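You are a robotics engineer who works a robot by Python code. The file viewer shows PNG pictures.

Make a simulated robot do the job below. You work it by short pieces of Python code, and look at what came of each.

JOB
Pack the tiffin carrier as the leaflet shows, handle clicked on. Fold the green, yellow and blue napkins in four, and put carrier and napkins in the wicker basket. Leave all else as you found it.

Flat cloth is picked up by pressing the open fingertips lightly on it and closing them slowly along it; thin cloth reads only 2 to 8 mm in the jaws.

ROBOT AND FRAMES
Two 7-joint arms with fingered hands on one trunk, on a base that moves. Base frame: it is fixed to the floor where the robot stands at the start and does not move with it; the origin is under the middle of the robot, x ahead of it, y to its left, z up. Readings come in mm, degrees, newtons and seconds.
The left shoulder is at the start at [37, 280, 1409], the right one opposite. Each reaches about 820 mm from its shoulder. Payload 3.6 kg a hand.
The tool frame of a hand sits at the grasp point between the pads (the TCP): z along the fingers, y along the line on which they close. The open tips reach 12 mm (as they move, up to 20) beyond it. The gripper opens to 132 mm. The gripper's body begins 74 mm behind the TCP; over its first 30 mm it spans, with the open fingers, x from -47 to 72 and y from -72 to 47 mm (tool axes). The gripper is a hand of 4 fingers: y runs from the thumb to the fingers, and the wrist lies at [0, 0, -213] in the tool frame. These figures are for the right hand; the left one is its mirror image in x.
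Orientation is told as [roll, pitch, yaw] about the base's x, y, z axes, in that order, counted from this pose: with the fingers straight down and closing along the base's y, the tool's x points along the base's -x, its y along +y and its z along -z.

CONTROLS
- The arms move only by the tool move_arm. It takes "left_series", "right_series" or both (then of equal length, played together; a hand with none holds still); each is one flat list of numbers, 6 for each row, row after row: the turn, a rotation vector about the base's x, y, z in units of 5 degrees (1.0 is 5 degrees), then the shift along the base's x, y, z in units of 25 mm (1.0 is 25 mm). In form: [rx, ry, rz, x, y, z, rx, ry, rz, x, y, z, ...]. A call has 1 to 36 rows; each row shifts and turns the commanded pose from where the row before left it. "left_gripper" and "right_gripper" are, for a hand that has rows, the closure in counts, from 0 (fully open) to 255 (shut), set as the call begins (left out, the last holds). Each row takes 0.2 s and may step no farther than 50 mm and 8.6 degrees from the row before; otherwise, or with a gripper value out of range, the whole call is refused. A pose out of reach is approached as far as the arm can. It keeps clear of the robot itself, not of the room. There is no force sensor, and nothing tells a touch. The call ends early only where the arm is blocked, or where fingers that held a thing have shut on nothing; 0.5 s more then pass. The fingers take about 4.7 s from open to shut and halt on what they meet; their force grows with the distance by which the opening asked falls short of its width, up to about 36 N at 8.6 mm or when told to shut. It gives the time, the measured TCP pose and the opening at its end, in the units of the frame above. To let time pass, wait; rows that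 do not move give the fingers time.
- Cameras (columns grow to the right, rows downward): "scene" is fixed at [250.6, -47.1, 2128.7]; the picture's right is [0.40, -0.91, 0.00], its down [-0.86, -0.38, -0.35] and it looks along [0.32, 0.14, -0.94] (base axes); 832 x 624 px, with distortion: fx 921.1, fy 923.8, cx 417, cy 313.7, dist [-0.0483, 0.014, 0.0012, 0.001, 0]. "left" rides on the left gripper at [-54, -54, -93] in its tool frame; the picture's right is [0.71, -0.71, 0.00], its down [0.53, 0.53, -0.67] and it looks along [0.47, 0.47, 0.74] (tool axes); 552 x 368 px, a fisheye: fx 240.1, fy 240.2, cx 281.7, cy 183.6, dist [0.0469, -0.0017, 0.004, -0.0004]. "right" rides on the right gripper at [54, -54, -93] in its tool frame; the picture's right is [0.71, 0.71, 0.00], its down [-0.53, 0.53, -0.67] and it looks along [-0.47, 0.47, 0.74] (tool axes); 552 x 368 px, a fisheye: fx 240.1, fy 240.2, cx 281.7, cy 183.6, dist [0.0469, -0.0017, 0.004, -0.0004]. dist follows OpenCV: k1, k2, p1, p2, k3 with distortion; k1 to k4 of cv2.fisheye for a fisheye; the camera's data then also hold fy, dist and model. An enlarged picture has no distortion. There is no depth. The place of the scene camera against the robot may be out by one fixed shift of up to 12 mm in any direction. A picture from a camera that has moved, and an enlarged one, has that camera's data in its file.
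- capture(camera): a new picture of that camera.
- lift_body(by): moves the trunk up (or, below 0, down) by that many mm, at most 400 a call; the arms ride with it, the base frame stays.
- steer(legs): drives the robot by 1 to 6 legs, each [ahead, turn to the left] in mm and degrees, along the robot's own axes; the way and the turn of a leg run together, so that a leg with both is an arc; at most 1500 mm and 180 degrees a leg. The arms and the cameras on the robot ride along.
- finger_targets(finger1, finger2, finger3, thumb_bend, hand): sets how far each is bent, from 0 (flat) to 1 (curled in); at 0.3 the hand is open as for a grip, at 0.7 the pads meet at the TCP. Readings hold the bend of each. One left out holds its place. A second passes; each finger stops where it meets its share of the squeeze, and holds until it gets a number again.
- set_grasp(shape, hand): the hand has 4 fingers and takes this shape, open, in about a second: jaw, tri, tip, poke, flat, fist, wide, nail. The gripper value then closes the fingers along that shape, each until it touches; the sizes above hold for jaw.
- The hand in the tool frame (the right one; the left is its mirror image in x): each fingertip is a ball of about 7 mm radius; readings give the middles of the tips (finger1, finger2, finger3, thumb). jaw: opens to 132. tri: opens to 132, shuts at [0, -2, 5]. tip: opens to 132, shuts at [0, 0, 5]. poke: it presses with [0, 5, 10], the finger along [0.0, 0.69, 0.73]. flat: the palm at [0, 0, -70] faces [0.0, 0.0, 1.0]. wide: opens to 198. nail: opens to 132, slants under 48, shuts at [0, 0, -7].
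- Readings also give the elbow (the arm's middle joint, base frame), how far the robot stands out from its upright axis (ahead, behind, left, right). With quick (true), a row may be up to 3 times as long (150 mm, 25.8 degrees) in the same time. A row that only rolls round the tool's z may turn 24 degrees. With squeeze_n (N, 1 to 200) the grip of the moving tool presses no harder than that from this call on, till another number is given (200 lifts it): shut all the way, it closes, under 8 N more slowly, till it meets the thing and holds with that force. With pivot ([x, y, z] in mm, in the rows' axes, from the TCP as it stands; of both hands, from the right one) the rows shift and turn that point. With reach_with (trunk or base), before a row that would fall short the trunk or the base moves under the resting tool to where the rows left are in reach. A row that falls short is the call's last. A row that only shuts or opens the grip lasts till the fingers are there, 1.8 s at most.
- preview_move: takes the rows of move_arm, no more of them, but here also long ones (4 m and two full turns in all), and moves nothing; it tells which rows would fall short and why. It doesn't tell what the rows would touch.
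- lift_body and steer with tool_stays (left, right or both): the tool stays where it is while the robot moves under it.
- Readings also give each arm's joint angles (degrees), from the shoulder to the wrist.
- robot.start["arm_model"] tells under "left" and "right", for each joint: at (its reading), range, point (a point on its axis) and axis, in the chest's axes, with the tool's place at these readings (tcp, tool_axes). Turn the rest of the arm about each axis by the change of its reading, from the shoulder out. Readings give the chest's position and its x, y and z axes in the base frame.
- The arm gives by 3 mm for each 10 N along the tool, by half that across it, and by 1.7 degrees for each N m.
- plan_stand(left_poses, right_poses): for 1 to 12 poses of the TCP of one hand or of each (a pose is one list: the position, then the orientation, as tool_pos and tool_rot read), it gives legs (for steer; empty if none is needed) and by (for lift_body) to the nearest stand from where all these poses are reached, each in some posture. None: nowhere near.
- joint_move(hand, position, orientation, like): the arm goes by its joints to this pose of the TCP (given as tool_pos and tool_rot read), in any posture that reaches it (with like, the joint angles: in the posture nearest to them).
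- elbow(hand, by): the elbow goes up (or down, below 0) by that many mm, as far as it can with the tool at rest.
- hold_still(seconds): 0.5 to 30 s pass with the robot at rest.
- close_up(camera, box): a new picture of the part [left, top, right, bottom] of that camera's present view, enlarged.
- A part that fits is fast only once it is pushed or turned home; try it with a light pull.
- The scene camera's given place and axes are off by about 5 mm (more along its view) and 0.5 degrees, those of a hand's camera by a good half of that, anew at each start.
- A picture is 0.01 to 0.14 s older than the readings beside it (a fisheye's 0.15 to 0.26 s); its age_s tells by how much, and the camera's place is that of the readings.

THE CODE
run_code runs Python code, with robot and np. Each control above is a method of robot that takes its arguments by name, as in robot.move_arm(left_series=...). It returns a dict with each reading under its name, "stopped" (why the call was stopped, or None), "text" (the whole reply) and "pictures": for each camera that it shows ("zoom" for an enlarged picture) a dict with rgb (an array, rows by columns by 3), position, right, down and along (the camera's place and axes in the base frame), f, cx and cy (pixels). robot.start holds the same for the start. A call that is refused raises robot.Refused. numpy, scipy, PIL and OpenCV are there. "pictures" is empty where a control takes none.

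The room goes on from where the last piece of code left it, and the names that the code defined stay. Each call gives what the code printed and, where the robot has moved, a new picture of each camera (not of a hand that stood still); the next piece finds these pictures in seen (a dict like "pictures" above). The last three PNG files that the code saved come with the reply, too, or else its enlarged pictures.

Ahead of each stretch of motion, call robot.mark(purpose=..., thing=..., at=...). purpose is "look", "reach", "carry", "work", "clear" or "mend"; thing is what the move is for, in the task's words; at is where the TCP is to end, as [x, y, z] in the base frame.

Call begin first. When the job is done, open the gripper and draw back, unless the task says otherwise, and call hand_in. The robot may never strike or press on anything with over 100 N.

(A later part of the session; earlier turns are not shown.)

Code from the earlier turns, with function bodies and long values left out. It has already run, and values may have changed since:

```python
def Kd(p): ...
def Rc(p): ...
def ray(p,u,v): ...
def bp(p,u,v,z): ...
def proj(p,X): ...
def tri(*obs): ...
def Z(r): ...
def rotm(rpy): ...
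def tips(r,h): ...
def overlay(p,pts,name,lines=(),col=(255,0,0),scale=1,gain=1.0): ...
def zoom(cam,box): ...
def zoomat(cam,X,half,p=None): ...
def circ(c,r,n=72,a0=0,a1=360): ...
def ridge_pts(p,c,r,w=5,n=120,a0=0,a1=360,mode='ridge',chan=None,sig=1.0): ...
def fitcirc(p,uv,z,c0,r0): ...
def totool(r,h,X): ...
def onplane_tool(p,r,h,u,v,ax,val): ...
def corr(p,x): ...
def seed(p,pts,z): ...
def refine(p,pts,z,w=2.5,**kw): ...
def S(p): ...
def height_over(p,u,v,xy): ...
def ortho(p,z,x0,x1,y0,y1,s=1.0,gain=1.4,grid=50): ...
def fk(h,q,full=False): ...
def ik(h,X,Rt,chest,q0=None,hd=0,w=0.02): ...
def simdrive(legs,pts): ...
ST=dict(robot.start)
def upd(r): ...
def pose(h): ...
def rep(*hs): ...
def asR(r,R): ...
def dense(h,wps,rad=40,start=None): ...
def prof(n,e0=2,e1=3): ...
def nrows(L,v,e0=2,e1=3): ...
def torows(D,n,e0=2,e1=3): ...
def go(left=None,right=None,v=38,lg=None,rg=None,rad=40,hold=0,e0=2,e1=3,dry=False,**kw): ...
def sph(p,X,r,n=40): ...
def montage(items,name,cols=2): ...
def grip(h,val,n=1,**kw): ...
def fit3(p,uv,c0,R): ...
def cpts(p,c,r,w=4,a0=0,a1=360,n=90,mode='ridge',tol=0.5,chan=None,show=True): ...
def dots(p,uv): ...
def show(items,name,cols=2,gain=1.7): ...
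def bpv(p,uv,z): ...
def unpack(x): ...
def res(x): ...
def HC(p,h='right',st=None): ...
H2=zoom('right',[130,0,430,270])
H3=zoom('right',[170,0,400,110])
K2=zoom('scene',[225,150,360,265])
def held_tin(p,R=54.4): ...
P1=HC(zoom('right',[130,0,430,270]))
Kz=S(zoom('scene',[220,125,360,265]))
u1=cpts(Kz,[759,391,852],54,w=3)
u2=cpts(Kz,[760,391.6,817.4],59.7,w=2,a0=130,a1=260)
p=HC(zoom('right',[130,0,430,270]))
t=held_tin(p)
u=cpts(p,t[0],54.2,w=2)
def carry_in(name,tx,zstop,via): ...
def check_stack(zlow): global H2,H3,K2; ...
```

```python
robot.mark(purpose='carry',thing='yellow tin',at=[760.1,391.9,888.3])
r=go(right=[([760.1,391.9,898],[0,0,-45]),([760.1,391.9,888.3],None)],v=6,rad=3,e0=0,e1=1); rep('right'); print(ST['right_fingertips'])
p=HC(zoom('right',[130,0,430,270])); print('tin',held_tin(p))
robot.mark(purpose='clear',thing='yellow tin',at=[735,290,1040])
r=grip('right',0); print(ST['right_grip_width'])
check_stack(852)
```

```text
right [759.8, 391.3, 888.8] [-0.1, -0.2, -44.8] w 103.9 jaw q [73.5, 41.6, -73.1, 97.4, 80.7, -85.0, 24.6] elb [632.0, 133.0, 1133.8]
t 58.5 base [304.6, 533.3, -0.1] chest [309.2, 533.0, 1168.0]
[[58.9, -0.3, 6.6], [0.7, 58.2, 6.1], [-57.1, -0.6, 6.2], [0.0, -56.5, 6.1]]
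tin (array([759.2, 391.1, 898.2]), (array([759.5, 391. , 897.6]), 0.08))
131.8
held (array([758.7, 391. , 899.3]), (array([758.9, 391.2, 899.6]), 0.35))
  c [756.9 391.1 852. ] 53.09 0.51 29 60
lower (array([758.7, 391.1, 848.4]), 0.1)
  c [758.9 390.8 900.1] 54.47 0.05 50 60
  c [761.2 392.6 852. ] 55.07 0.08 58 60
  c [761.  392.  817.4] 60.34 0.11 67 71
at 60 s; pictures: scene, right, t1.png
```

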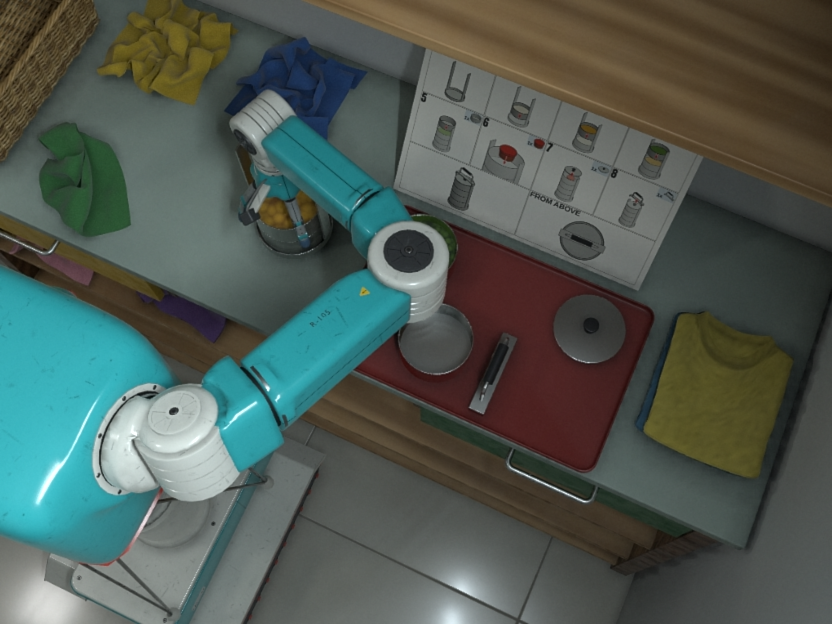

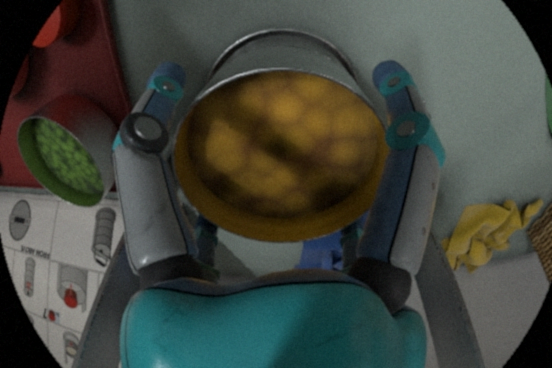

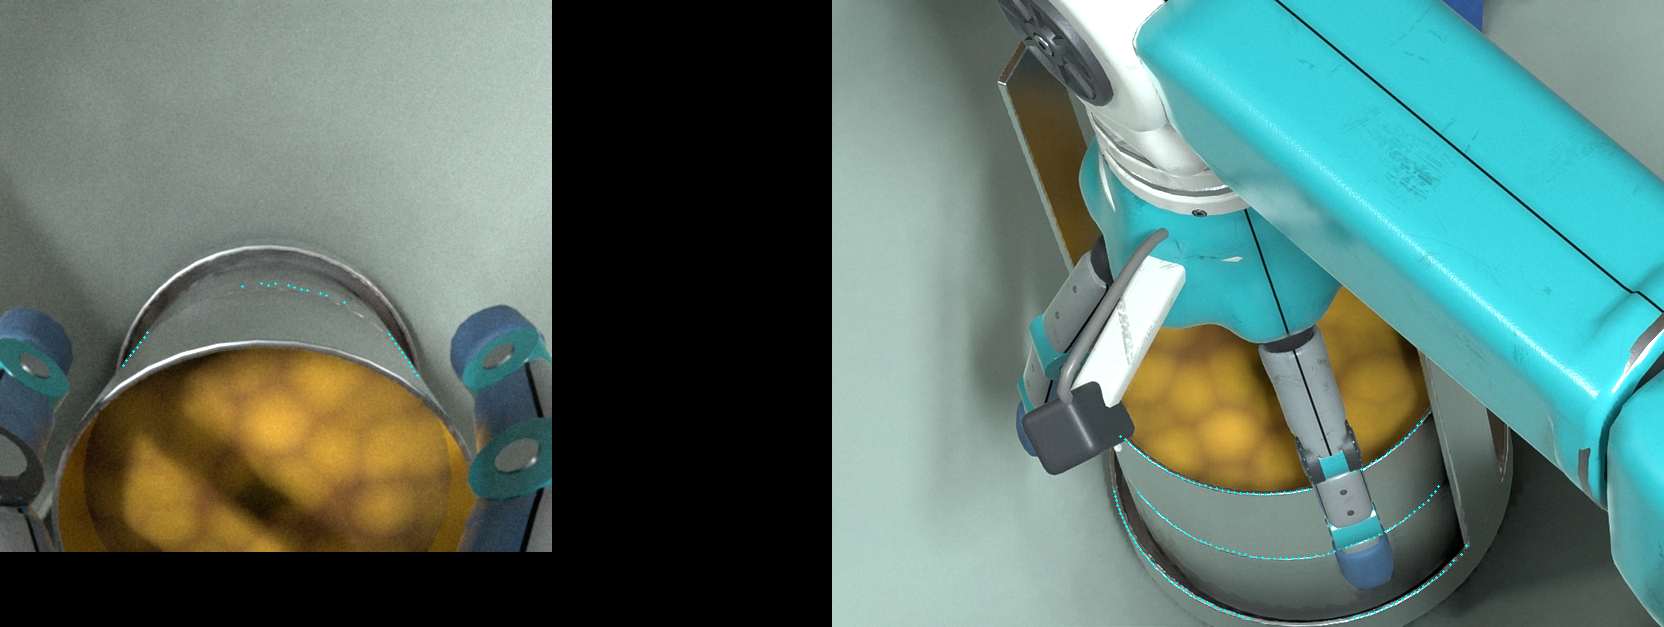

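```python
def grip_tin():
    r=grip('right',255,squeeze_n=16); rep('right'); print(ST['right_fingertips'],ST['right_bend'])
    p=HC(zoom('right',[130,0,430,270])); t=held_tin(p); print('tin',t[0]-pose('right')[0],t[1][0]-pose('right')[0],t[1][1])
    return p
r=go(right=[([760,391.5,1040],[0,0,-45]),([770,290,1040],None)],v=40,rad=14,e1=0)
robot.mark(purpose='reach',thing='green tin',at=[785,183.3,844])
r=go(right=[([785,183.3,1000],[0,0,-45]),([785,183.3,844],None)],v=34,rad=70,e0=0,e1=4); rep('right')
p=HC(zoom('right',[130,0,430,270])); t=held_tin(p); print('tin',t[0]-pose('right')[0],t[1][0]-pose('right')[0],t[1][1])
Kz=S(zoom('scene',[220,125,360,265])); overlay(Kz,[],'t1.png',gain=1.5,lines=[circ([760,391.8,898],54.2)])
```

```text
right [785.3, 183.0, 843.0] [-0.3, 0.1, -45.3] w 132.0 jaw q [60.0, 63.4, -68.9, 91.6, 81.9, -77.1, -4.2] elb [553.9, 23.9, 1127.2]
t 64.0 base [304.6, 533.3, -0.1] chest [309.2, 532.9, 1164.9]
tin [-0.4 -1.3  5.5] [-0.1 -0.7  5.5] 0.3
at 64 s; pictures: scene, right, t1.png
```

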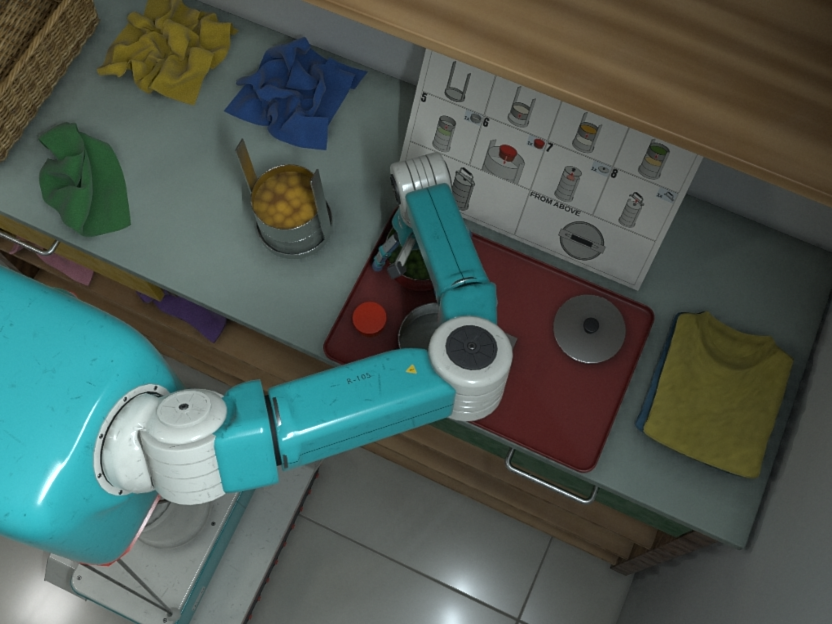

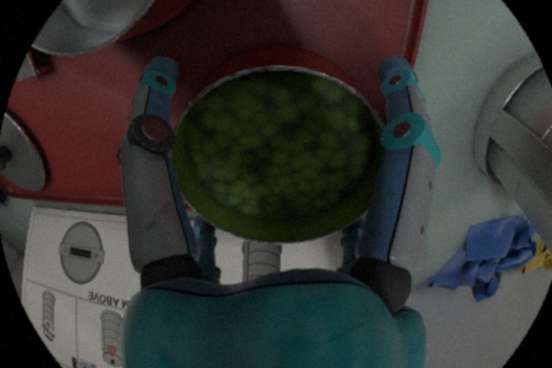

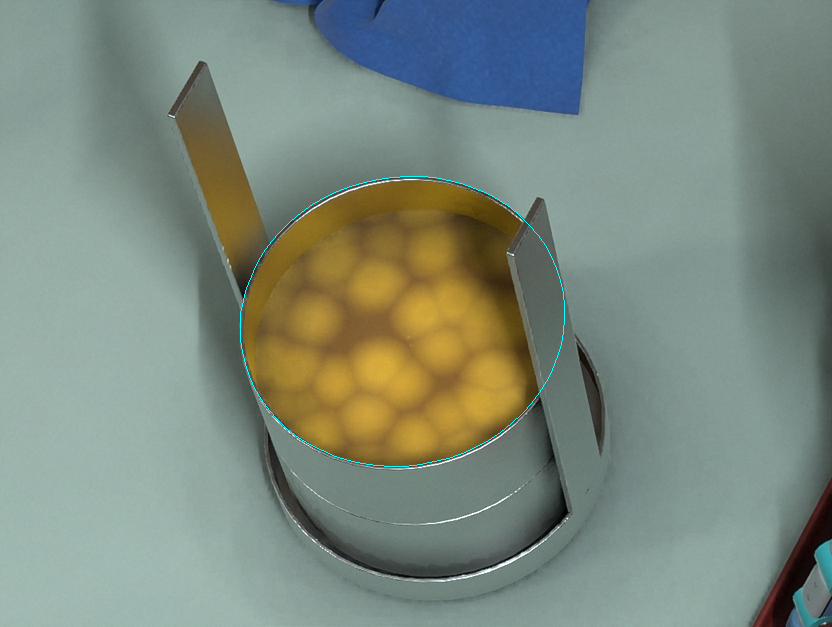

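```python
p=grip_tin(); overlay(p,[],'t1.png',gain=2,lines=[circ(held_tin(p)[1][0],54.4)])
```

```text
right [784.9, 183.2, 843.5] [-0.3, 0.1, -45.3] w 105.8 jaw q [60.0, 63.4, -68.8, 91.8, 81.9, -77.2, -4.1] elb [554.1, 24.0, 1128.1]
t 65.9 base [304.6, 533.3, -0.1] chest [309.2, 532.9, 1164.9]
[[59.3, 0.6, 5.2], [-0.2, 57.2, 6.0], [-57.9, 0.1, 6.7], [0.2, -58.6, 5.7]] [0.38, 0.39, 0.39, 0.38]
tin [-0.6 -2.1  7.8] [-0.1 -1.4  7.2] 0.22
at 66 s; pictures: scene, right, t1.png
```

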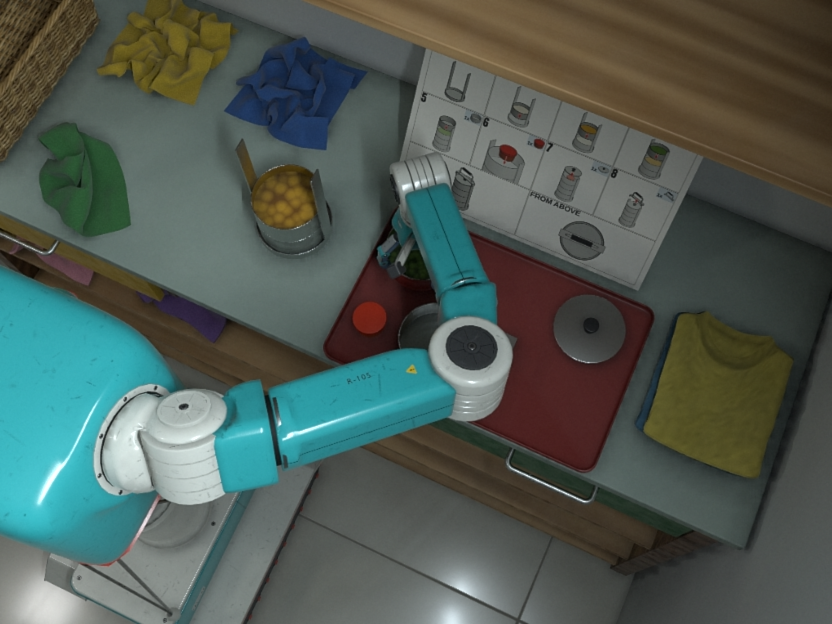

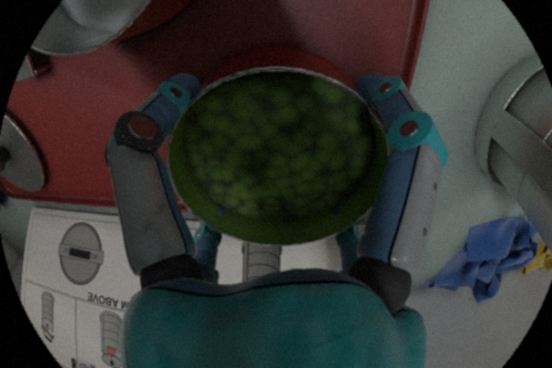

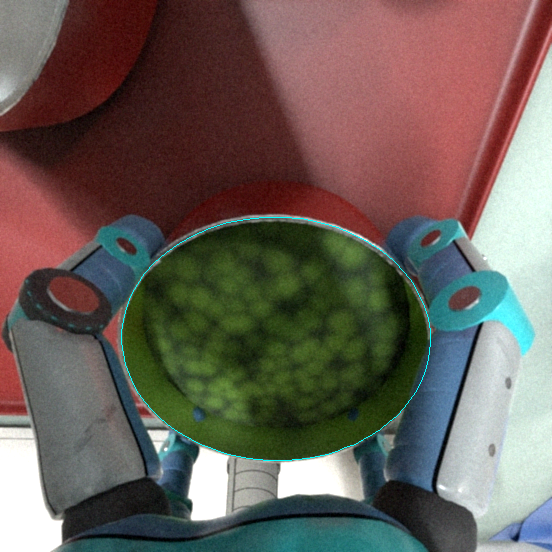

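```python
carry_in('green tin',[759.8,392.7],948,[765,205,1068]); check_stack(897.5)
```

```text
right [760.6, 392.6, 1065.7] [-0.2, -0.2, -44.6] w 105.1 jaw q [89.6, 46.1, -63.0, 96.6, 97.8, -100.3, 24.7] elb [636.0, 136.9, 1226.1]
t 69.4 base [304.6, 533.3, -0.1] chest [309.4, 532.9, 1164.7]
right [759.3, 392.7, 948.2] [-0.1, -0.1, -45.2] w 104.6 jaw q [79.3, 44.0, -69.8, 99.4, 87.3, -90.0, 25.9] elb [636.0, 130.9, 1164.8]
t 71.7 base [304.6, 533.3, -0.1] chest [309.4, 533.0, 1163.5]
[[59.3, 0.6, 5.2], [-0.2, 57.2, 6.0], [-57.9, 0.1, 6.7], [0.2, -58.6, 5.7]]
held (array([758.5, 391.1, 958.1]), (array([759. , 391.1, 956.8]), 0.1))
  c [760.3 391.1 897.5] 55.55 0.08 56 60
lower (array([758.6, 391.1, 900. ]), 0.07)
  c [758.3 391.1 958.9] 54.38 0.06 53 60
  c [759.9 391.6 897.5] 54.55 0.04 60 60
  c [761.  392.1 817.4] 60.32 0.14 64 71
at 72 s; pictures: scene, right, t1.png
```

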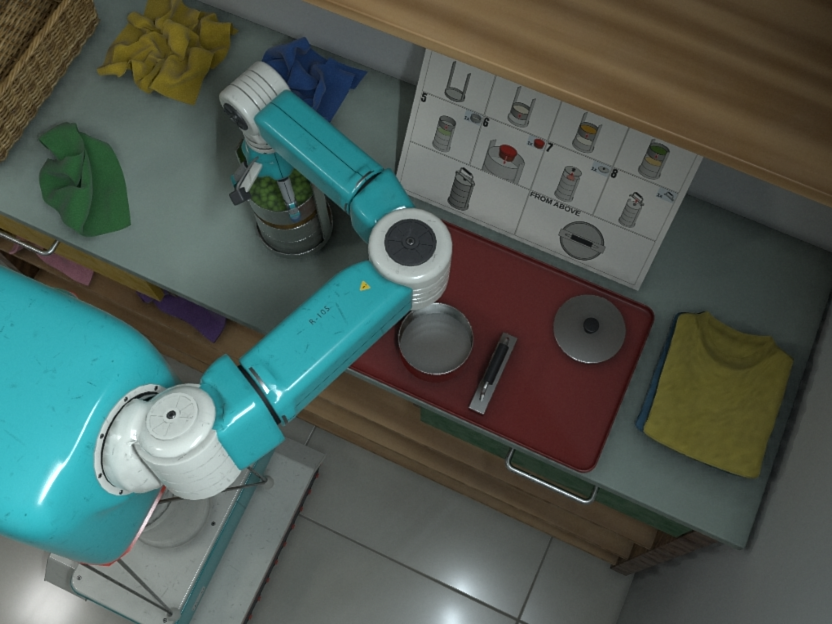

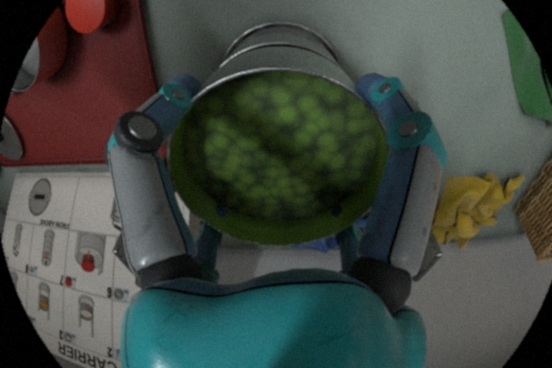

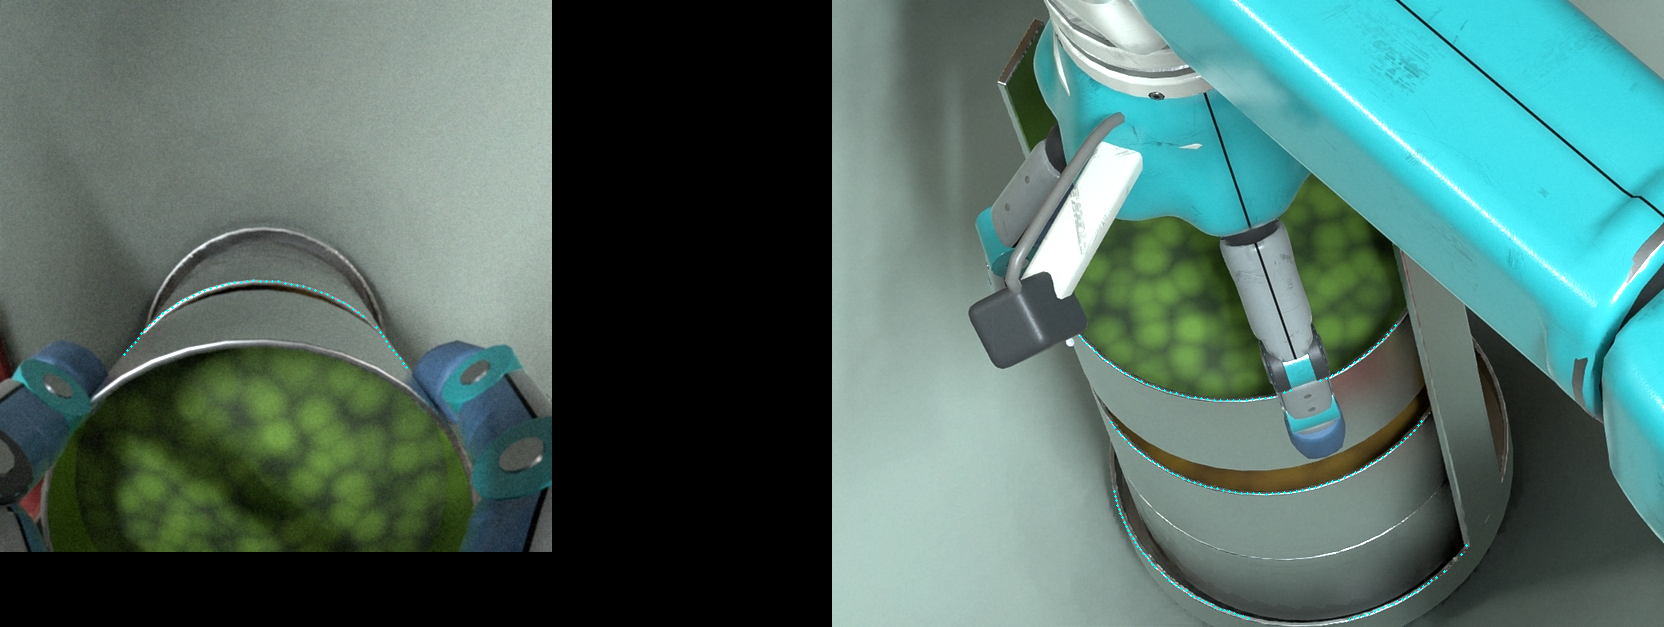

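```python
robot.mark(purpose='carry',thing='green tin',at=[759.9,392.8,933.5])
r=go(right=[([759.9,392.8,933.5],[0,0,-45])],v=6,e0=0,e1=1); rep('right')
p=HC(zoom('right',[130,0,430,270])); print('tin',held_tin(p))
robot.mark(purpose='clear',thing='green tin',at=[740,290,1040])
r=grip('right',0)
r=go(right=[([760,392,1040],[0,0,-45]),([735,290,1040],None)],v=38,rad=14,e1=0)
robot.mark(purpose='reach',thing='empty tin',at=[661,105.2,842.5])
r=go(right=[([661,105.2,980],[0,0,-45]),([661,105.2,842.5],None)],v=36,rad=70,e0=0,e1=4); rep('right')
p=HC(zoom('right',[130,0,430,270])); t=held_tin(p); print('tin',t[0]-pose('right')[0],t[1][0]-pose('right')[0],t[1][1])
Kz=S(zoom('scene',[220,125,360,265])); overlay(Kz,[],'t1.png',gain=1.5,lines=[circ([759.7,391.4,943.5],54.2)])
```

```text
right [760.0, 392.6, 933.3] [0.3, -0.2, -44.7] w 104.4 jaw q [77.8, 43.7, -70.6, 99.4, 85.4, -88.5, 25.4] elb [635.0, 130.1, 1156.8]
t 72.8 base [304.6, 533.3, -0.1] chest [309.4, 533.1, 1163.5]
tin (array([759.1, 390.8, 942.6]), (array([759.6, 390.7, 941.3]), 0.08))
right [662.2, 105.3, 847.7] [1.2, -1.3, -45.0] w 132.0 jaw q [47.1, 89.3, -68.2, 117.3, 80.9, -64.7, -3.3] elb [440.0, -45.1, 1183.1]
t 78.8 base [304.6, 533.3, -0.1] chest [308.0, 533.9, 1164.3]
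tin [-2.2 -1.4 13.6] [-1.9 -0.9 13.5] 0.86
at 79 s; pictures: scene, right, t1.png
```

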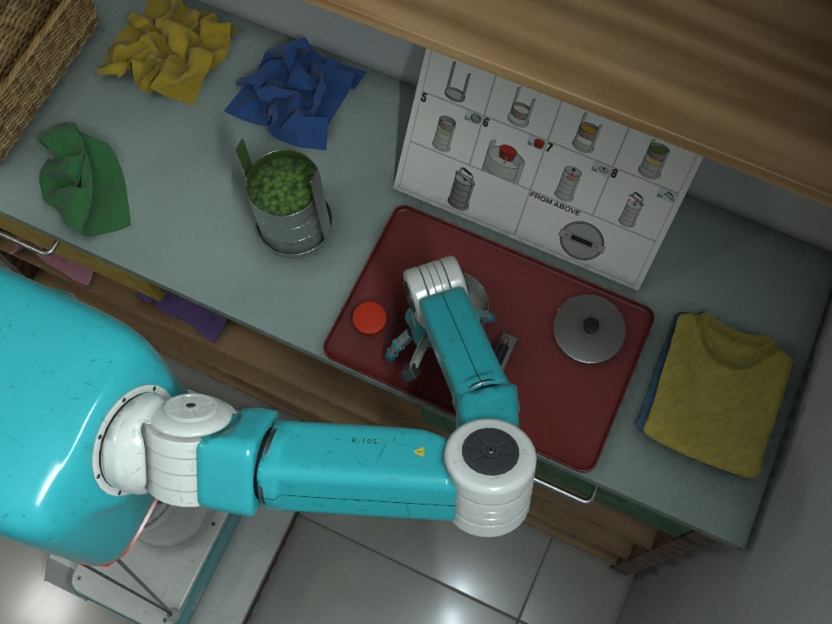

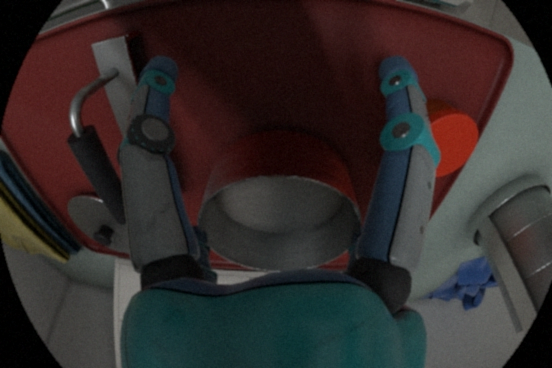

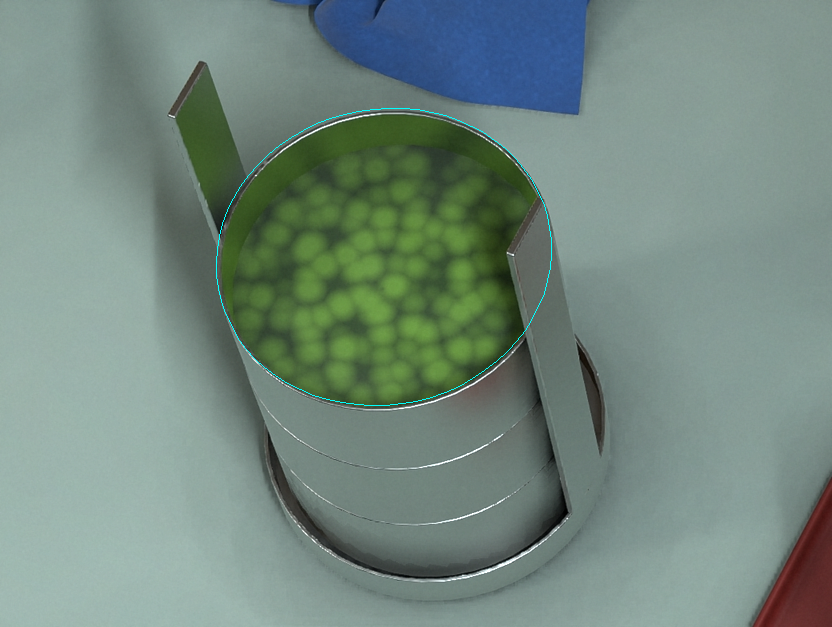

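```python
print(ST['right_fingertips'],ST['right_bend'],r['text'][-300:])
p=HC(zoom('right',[130,40,430,320])); overlay(p,[],'t1.png',gain=2.4,scale=1.6,lines=[circ([660,105,852],54.2)])
Kz=S(zoom('scene',[350,240,530,400])); overlay(Kz,tips(ST,'right'),'t2.png',gain=1.9,lines=[circ([659.5,104.9,853],54.2)])
```

```text
[[73.0, 0.1, 4.4], [-0.3, 82.9, -1.2], [-83.8, -0.2, -0.3], [-0.4, -72.9, 4.5]] [0.3, 0.18, 0.19, 0.22] turn about the tool's z of: [170.0, -170.0]
trunk travel left (down, up): [-442.0, 234.0]
robot x, y, heading: [304.6, 533.3, -0.1]
stands out: [430.0, 260.0, 610.0, 650.0]
chest position: [308.0, 533.9, 1164.3]
chest axes: [[0.9997, 0.0003, -0.023], [-0.0003, 1.0, -0.0008], [0.023, 0.0008, 0.9997]]
at 79 s; pictures: t1.png, t2.png
```

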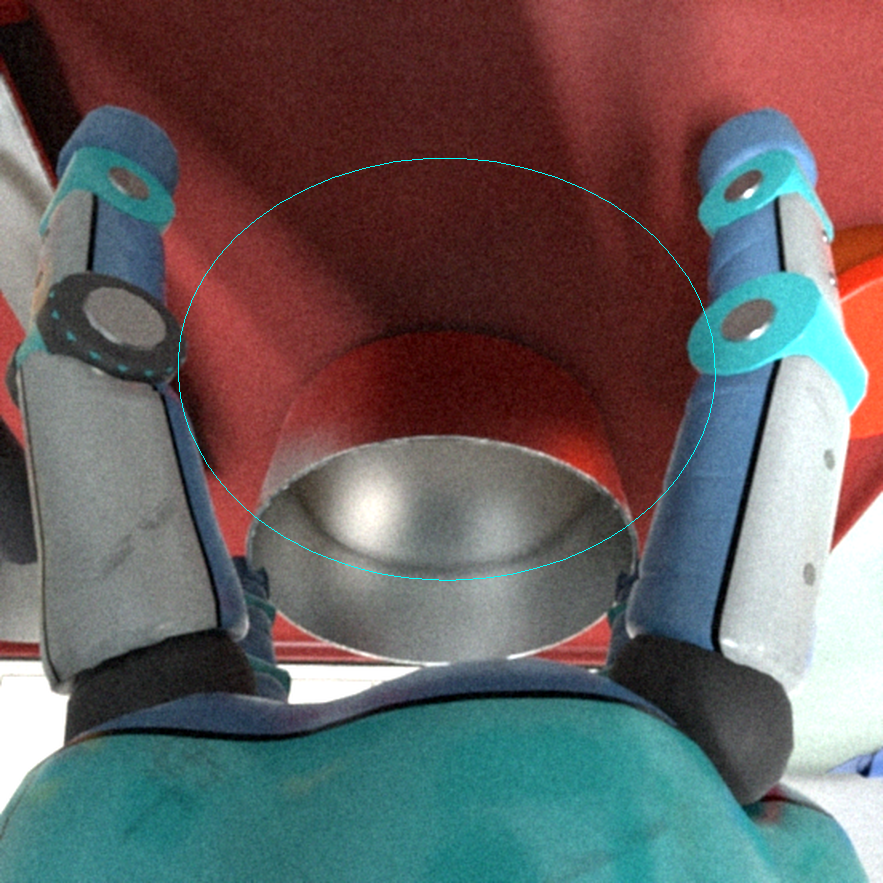

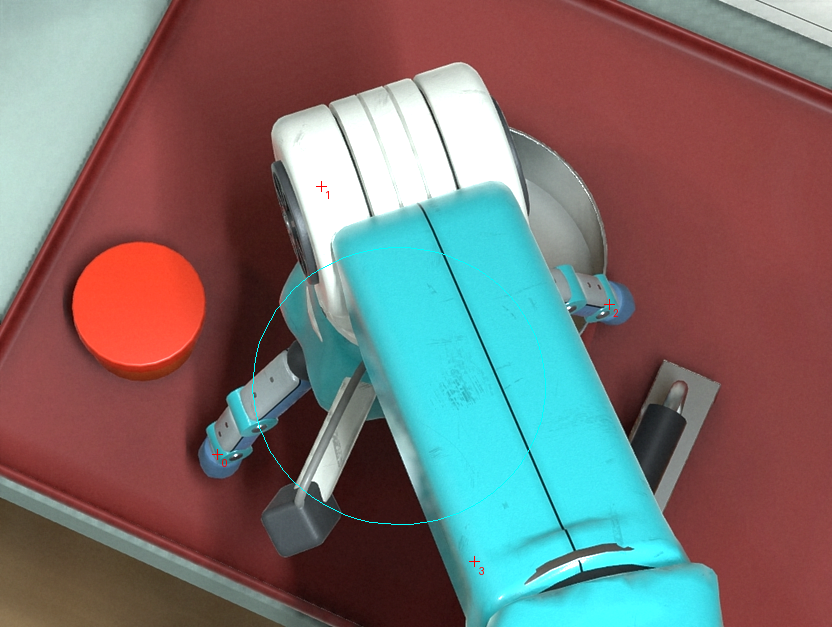

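```python
print(r['text'])
u=refine(p,np.array([(248,560),(300,467),(445,435),(570,462),(636,545),(580,635),(440,662),(300,628)])/1.6,852,w=2); print(fit3(p,u[0],u[1],54.2))
u=refine(Kz,[(515,128),(560,148),(590,185),(606,240),(600,300),(580,335)],853,w=2,a0=-100,a1=10)
print(fitcirc(Kz,u[0],853,u[1],54.2))
```

```text
time: 78.8
left_tool_pos: [641.8, 832.5, 1077.5]
left_tool_rot: [-0.2, -0.1, 0.3]
left_grip_width: 132.0
left_shape: jaw
left_bend: [0.3, 0.3, 0.3, 0.3]
left_fingertips: [[-73.1, -0.1, 5.0], [1.2, 72.0, 5.1], [72.7, 0.2, 5.3], [0.5, -73.3, 5.2]]
left_joint angles: [65.4, 76.8, -35.8, 127.7, -73.2, 106.5, -21.5]
left_elbow: [514.1, 1075.9, 1201.1]
right_tool_pos: [662.2, 105.3, 847.7]
right_tool_rot: [1.2, -1.3, -45.0]
right_grip_width: 132.0
right_shape: jaw
right_bend: [0.3, 0.18, 0.19, 0.22]
right_fingertips: [[73.0, 0.1, 4.4], [-0.3, 82.9, -1.2], [-83.8, -0.2, -0.3], [-0.4, -72.9, 4.5]]
right_joint angles: [47.1, 89.3, -68.2, 117.3, 80.9, -64.7, -3.3]
right_elbow: [440.0, -45.1, 1183.1]
right joints allow a turn about the tool's z of: [170.0, -170.0]
trunk travel left (down, up): [-442.0, 234.0]
robot x, y, heading: [304.6, 533.3, -0.1]
stands out: [430.0, 260.0, 610.0, 650.0]
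chest position: [308.0, 533.9, 1164.3]
chest axes: [[0.9997, 0.0003, -0.023], [-0.0003, 1.0, -0.0008], [0.023, 0.0008, 0.9997]]
  circle [712.9 103.8 852. ] 52.82 0.28 90 120
(array([716.4, 103.8, 849.7]), 0.19)
  circle [723.5  98.3 853. ] 47.78 0.63 59 120
(array([723.5,  98.1,  47.6]), np.float64(0.22314764124096342))
at 79 s; pictures: none, as the robot has not moved
```

```python
robot.mark(purpose='mend',thing='empty tin',at=[717,104.5,843])
r=upd(robot.finger_targets(finger2=0.03,finger3=0.03,hand='right')); rep('right'); print(ST['right_fingertips'],ST['right_bend'],ST['chest axes'])
p=HC(zoom('right',[130,40,430,320])); u=cpts(p,[716,104,851],54,w=5); print(fit3(p,u[0],u[1],54.2)); show([(p,[u[0]])],'t1.png',gain=2.4)
```

```text
right [660.4, 104.8, 843.1] [0.0, -0.2, -44.9] w 88.1 fingers q [47.3, 88.4, -68.6, 116.4, 81.6, -65.8, -3.9] elb [444.1, -44.1, 1179.0]
t 80.1 base [304.6, 533.3, -0.1] chest [309.1, 532.8, 1164.5]
[[73.0, 0.1, 4.4], [-0.1, 100.3, -13.1], [-100.4, 0.0, -13.3], [-1.0, -73.6, 6.1]] [0.3, 0.0, 0.0, 0.07] [[0.9997, 0.0003, -0.024], [-0.0003, 1.0, 0.0], [0.024, 0.0, 0.9997]]
  c [717.6 103.1 851. ] 54.64 0.42 52 90
(array([716.3, 103.1, 851.8]), 0.23)
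at 80 s; pictures: scene, right, t1.png
```

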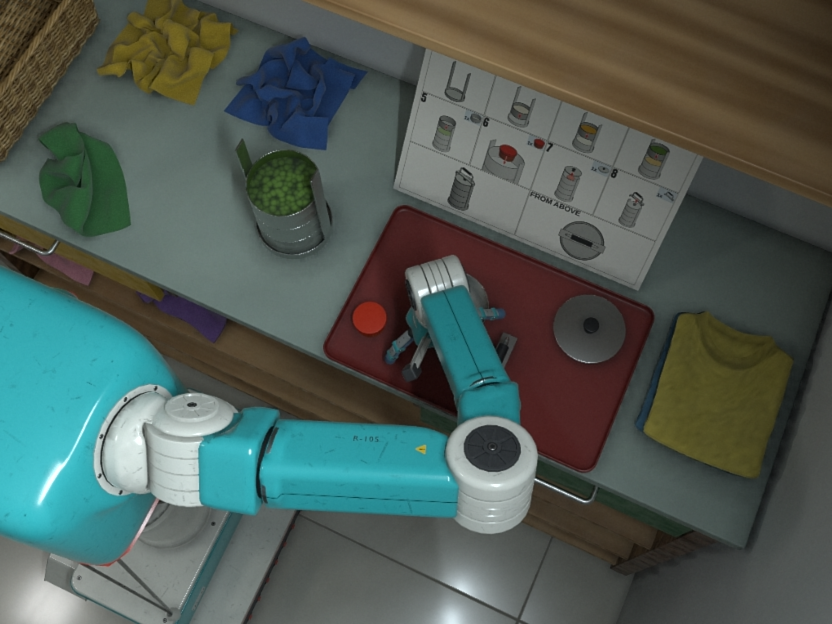

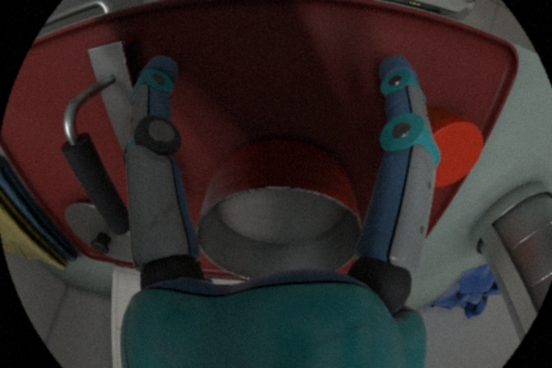

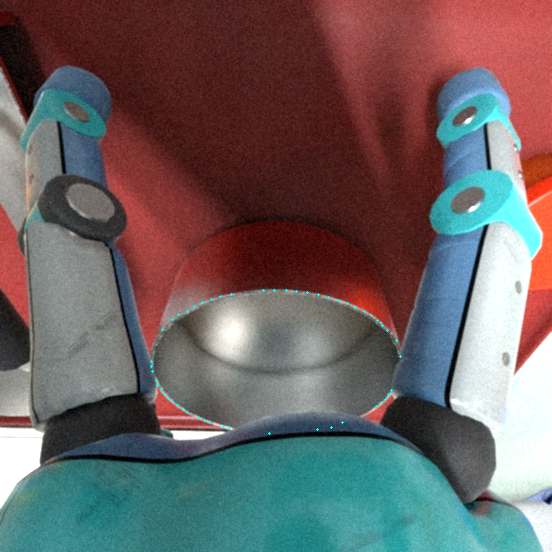

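```python
r=go(right=[([716.8,104.3,843],[0,0,-45])],v=16); rep('right')
r=grip('right',0,n=2); print(ST['right_fingertips'],ST['right_bend'],ST['right_shape'])
p=grip_tin(); overlay(p,[],'t1.png',gain=2,lines=[circ(held_tin(p)[1][0],54.4)])
```

```text
right [716.9, 104.4, 843.2] [-0.1, 0.1, -45.2] w 88.1 fingers q [51.4, 80.3, -67.4, 103.8, 84.1, -70.5, -9.2] elb [480.0, -29.2, 1157.1]
t 82.0 base [304.6, 533.3, -0.1] chest [309.1, 532.8, 1164.5]
[[73.0, 0.1, 4.4], [0.6, 75.5, 4.0], [-75.3, -0.5, 5.7], [-1.0, -73.6, 6.1]] [0.3, 0.28, 0.28, 0.08] jaw
right [717.4, 104.8, 843.1] [-0.1, 0.1, -45.2] w 103.7 jaw q [51.4, 80.2, -67.4, 103.6, 84.1, -70.4, -9.2] elb [480.0, -29.2, 1157.1]
t 84.5 base [304.6, 533.3, -0.1] chest [309.1, 532.8, 1164.5]
[[58.8, 0.8, 6.0], [-0.2, 57.6, 4.8], [-57.3, 0.7, 5.5], [0.0, -58.1, 5.8]] [0.39, 0.39, 0.4, 0.39]
tin [-1.1 -2.   9.2] [-0.8 -2.2  9.2] 0.14
at 85 s; pictures: scene, right, t1.png
```

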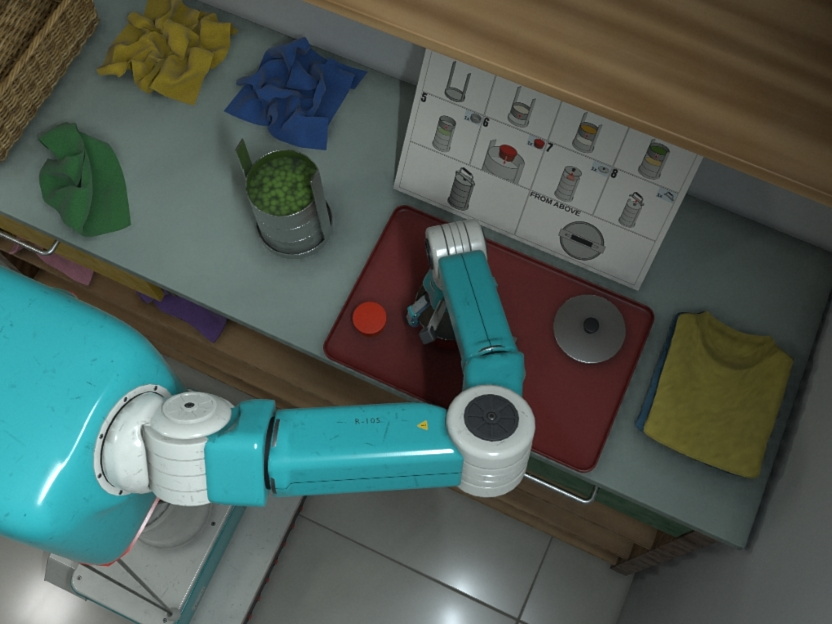

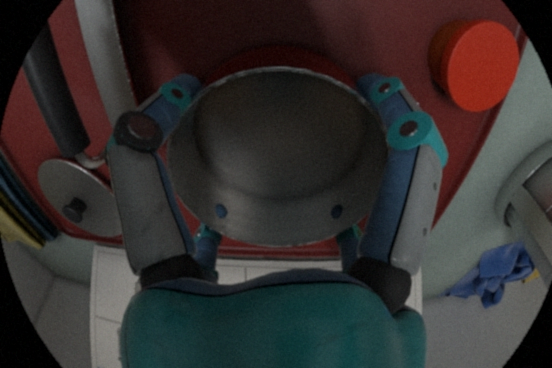

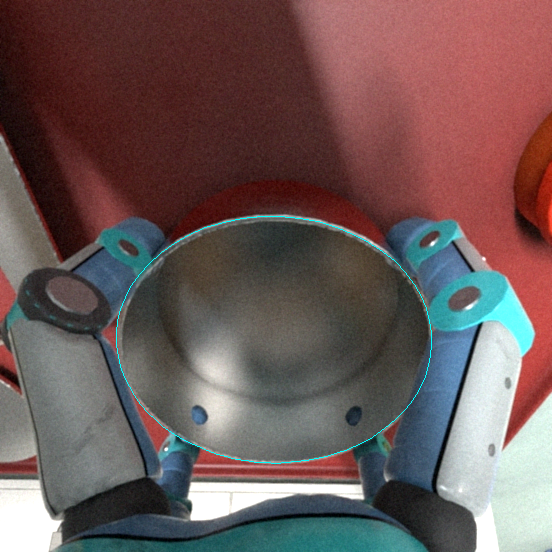

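```python
carry_in('empty tin',[760.2,393.2],991,[740,175,1070]); check_stack(941.5)
```

```text
right [760.6, 392.7, 1066.0] [-0.1, -0.1, -45.0] w 102.7 jaw q [90.2, 46.4, -63.8, 96.5, 98.4, -99.7, 24.9] elb [635.1, 137.0, 1227.8]
t 88.2 base [304.6, 533.3, -0.1] chest [309.2, 532.8, 1164.2]
right [760.5, 393.1, 990.1] [0.0, 0.0, -45.0] w 102.7 jaw q [82.8, 45.1, -67.2, 99.2, 91.2, -93.5, 25.7] elb [635.9, 132.0, 1187.1]
t 89.7 base [304.6, 533.3, -0.1] chest [309.4, 532.8, 1164.3]
[[59.4, 0.3, 5.0], [-0.2, 57.6, 4.8], [-57.3, 0.7, 5.5], [0.0, -58.1, 5.8]]
held (array([ 759. ,  391.5, 1000.6]), (array([759.5, 391.4, 999.3]), 0.06))
  c [758.5 390.7 941.5] 54.09 0.07 58 60
lower (array([758.8, 390.6, 940.5]), 0.07)
  c [ 758.8  391.4 1001.4] 54.36 0.06 54 60
  c [759.9 391.2 941.5] 54.53 0.04 60 60
  c [761.  392.1 817.4] 60.33 0.14 63 71
at 90 s; pictures: scene, right, t1.png
```

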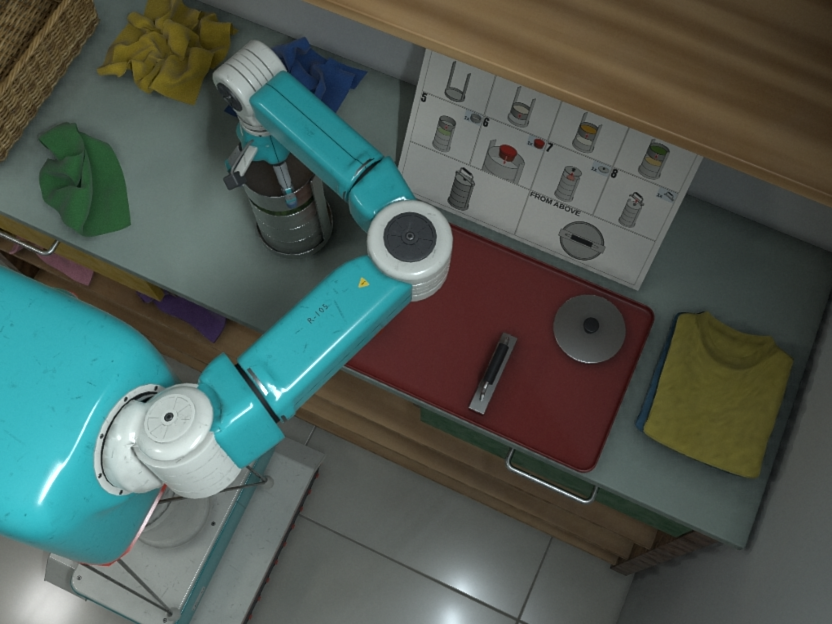

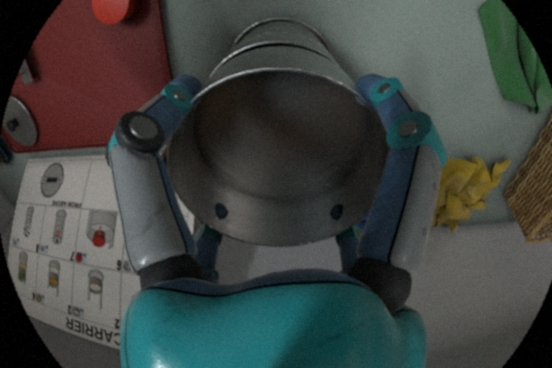

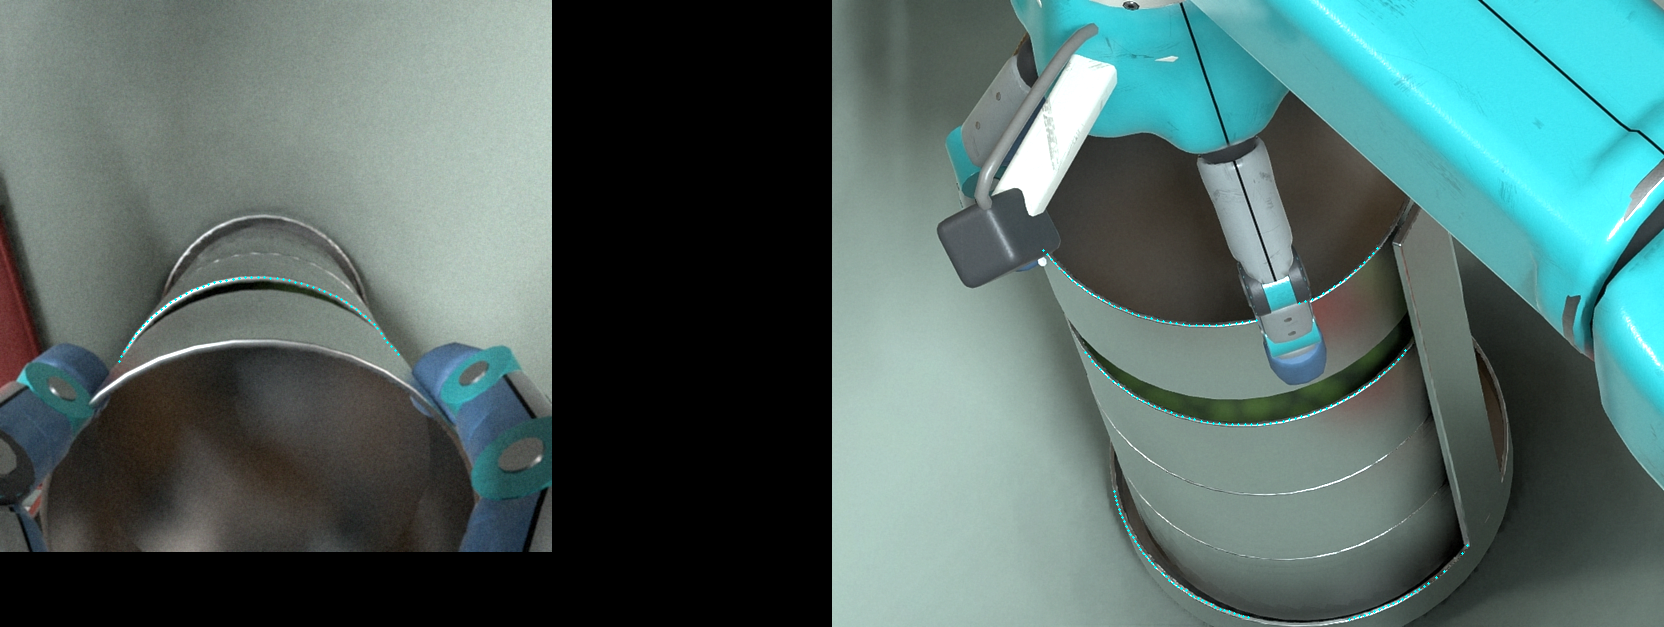

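```python
robot.mark(purpose='carry',thing='empty tin',at=[760.4,392.5,975.3])
r=go(right=[([760.4,392.5,975.3],[0,0,-45])],v=6,e0=0,e1=1); rep('right')
p=HC(zoom('right',[130,0,430,270])); print('tin',held_tin(p))
robot.mark(purpose='clear',thing='empty tin',at=[740,340,1040])
r=grip('right',0)
r=go(right=[([760,392,1040],[0,0,-45]),([715,300,1040],None)],v=34,rad=14,e1=1)
robot.mark(purpose='reach',thing='red pot',at=[657,211.5,865])
r=go(right=[([657,211.5,1000],[0,0,-45]),([657,211.5,865],None)],v=32,rad=50,e0=0,e1=3,rg=100); rep('right'); print(ST['right_fingertips'])
p2=HC(zoom('right',[180,30,380,230])); u=cpts(p2,[657,211,831],25.2,mode='edge',chan=(1,0,0)); print(fit3(p2,u[0],u[1],25.15))
Kz=S(zoom('scene',[210,115,360,265])); u1=cpts(Kz,[759.7,391.4,985],54.2,w=3); show([(p2,[u[0]]),(Kz,[u1[0]])],'t1.png')
overlay(p,[],'t2.png',gain=3,scale=1.6,lines=[circ([759,391,985-d],52) for d in (40,48)])
```

```text
right [760.2, 392.5, 975.5] [0.0, 0.0, -45.0] w 102.5 jaw q [81.4, 44.8, -68.0, 99.5, 89.7, -92.3, 25.7] elb [636.0, 131.0, 1178.9]
t 90.8 base [304.6, 533.3, -0.1] chest [309.4, 532.8, 1164.3]
tin (array([758.8, 390.9, 986.1]), (array([759.3, 390.8, 984.8]), 0.05))
right [657.1, 211.1, 864.5] [-0.1, 0.5, -45.2] w 80.4 jaw q [55.0, 77.0, -68.9, 125.0, 78.2, -75.8, 16.2] elb [499.1, -18.9, 1156.2]
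t 96.4 base [304.6, 533.3, -0.1] chest [309.0, 533.2, 1165.2]
[[46.1, -0.6, 4.8], [-0.5, 46.4, 5.2], [-45.9, -0.6, 5.3], [0.1, -47.1, 4.7]]
  c [655.4 209.9 831. ] 24.98 0.06 78 90
(array([656. , 209.9, 830. ]), 0.05)
  c [759.  391.2 985. ] 54.02 0.16 71 90
at 96 s; pictures: scene, right, t1.png, t2.png
```

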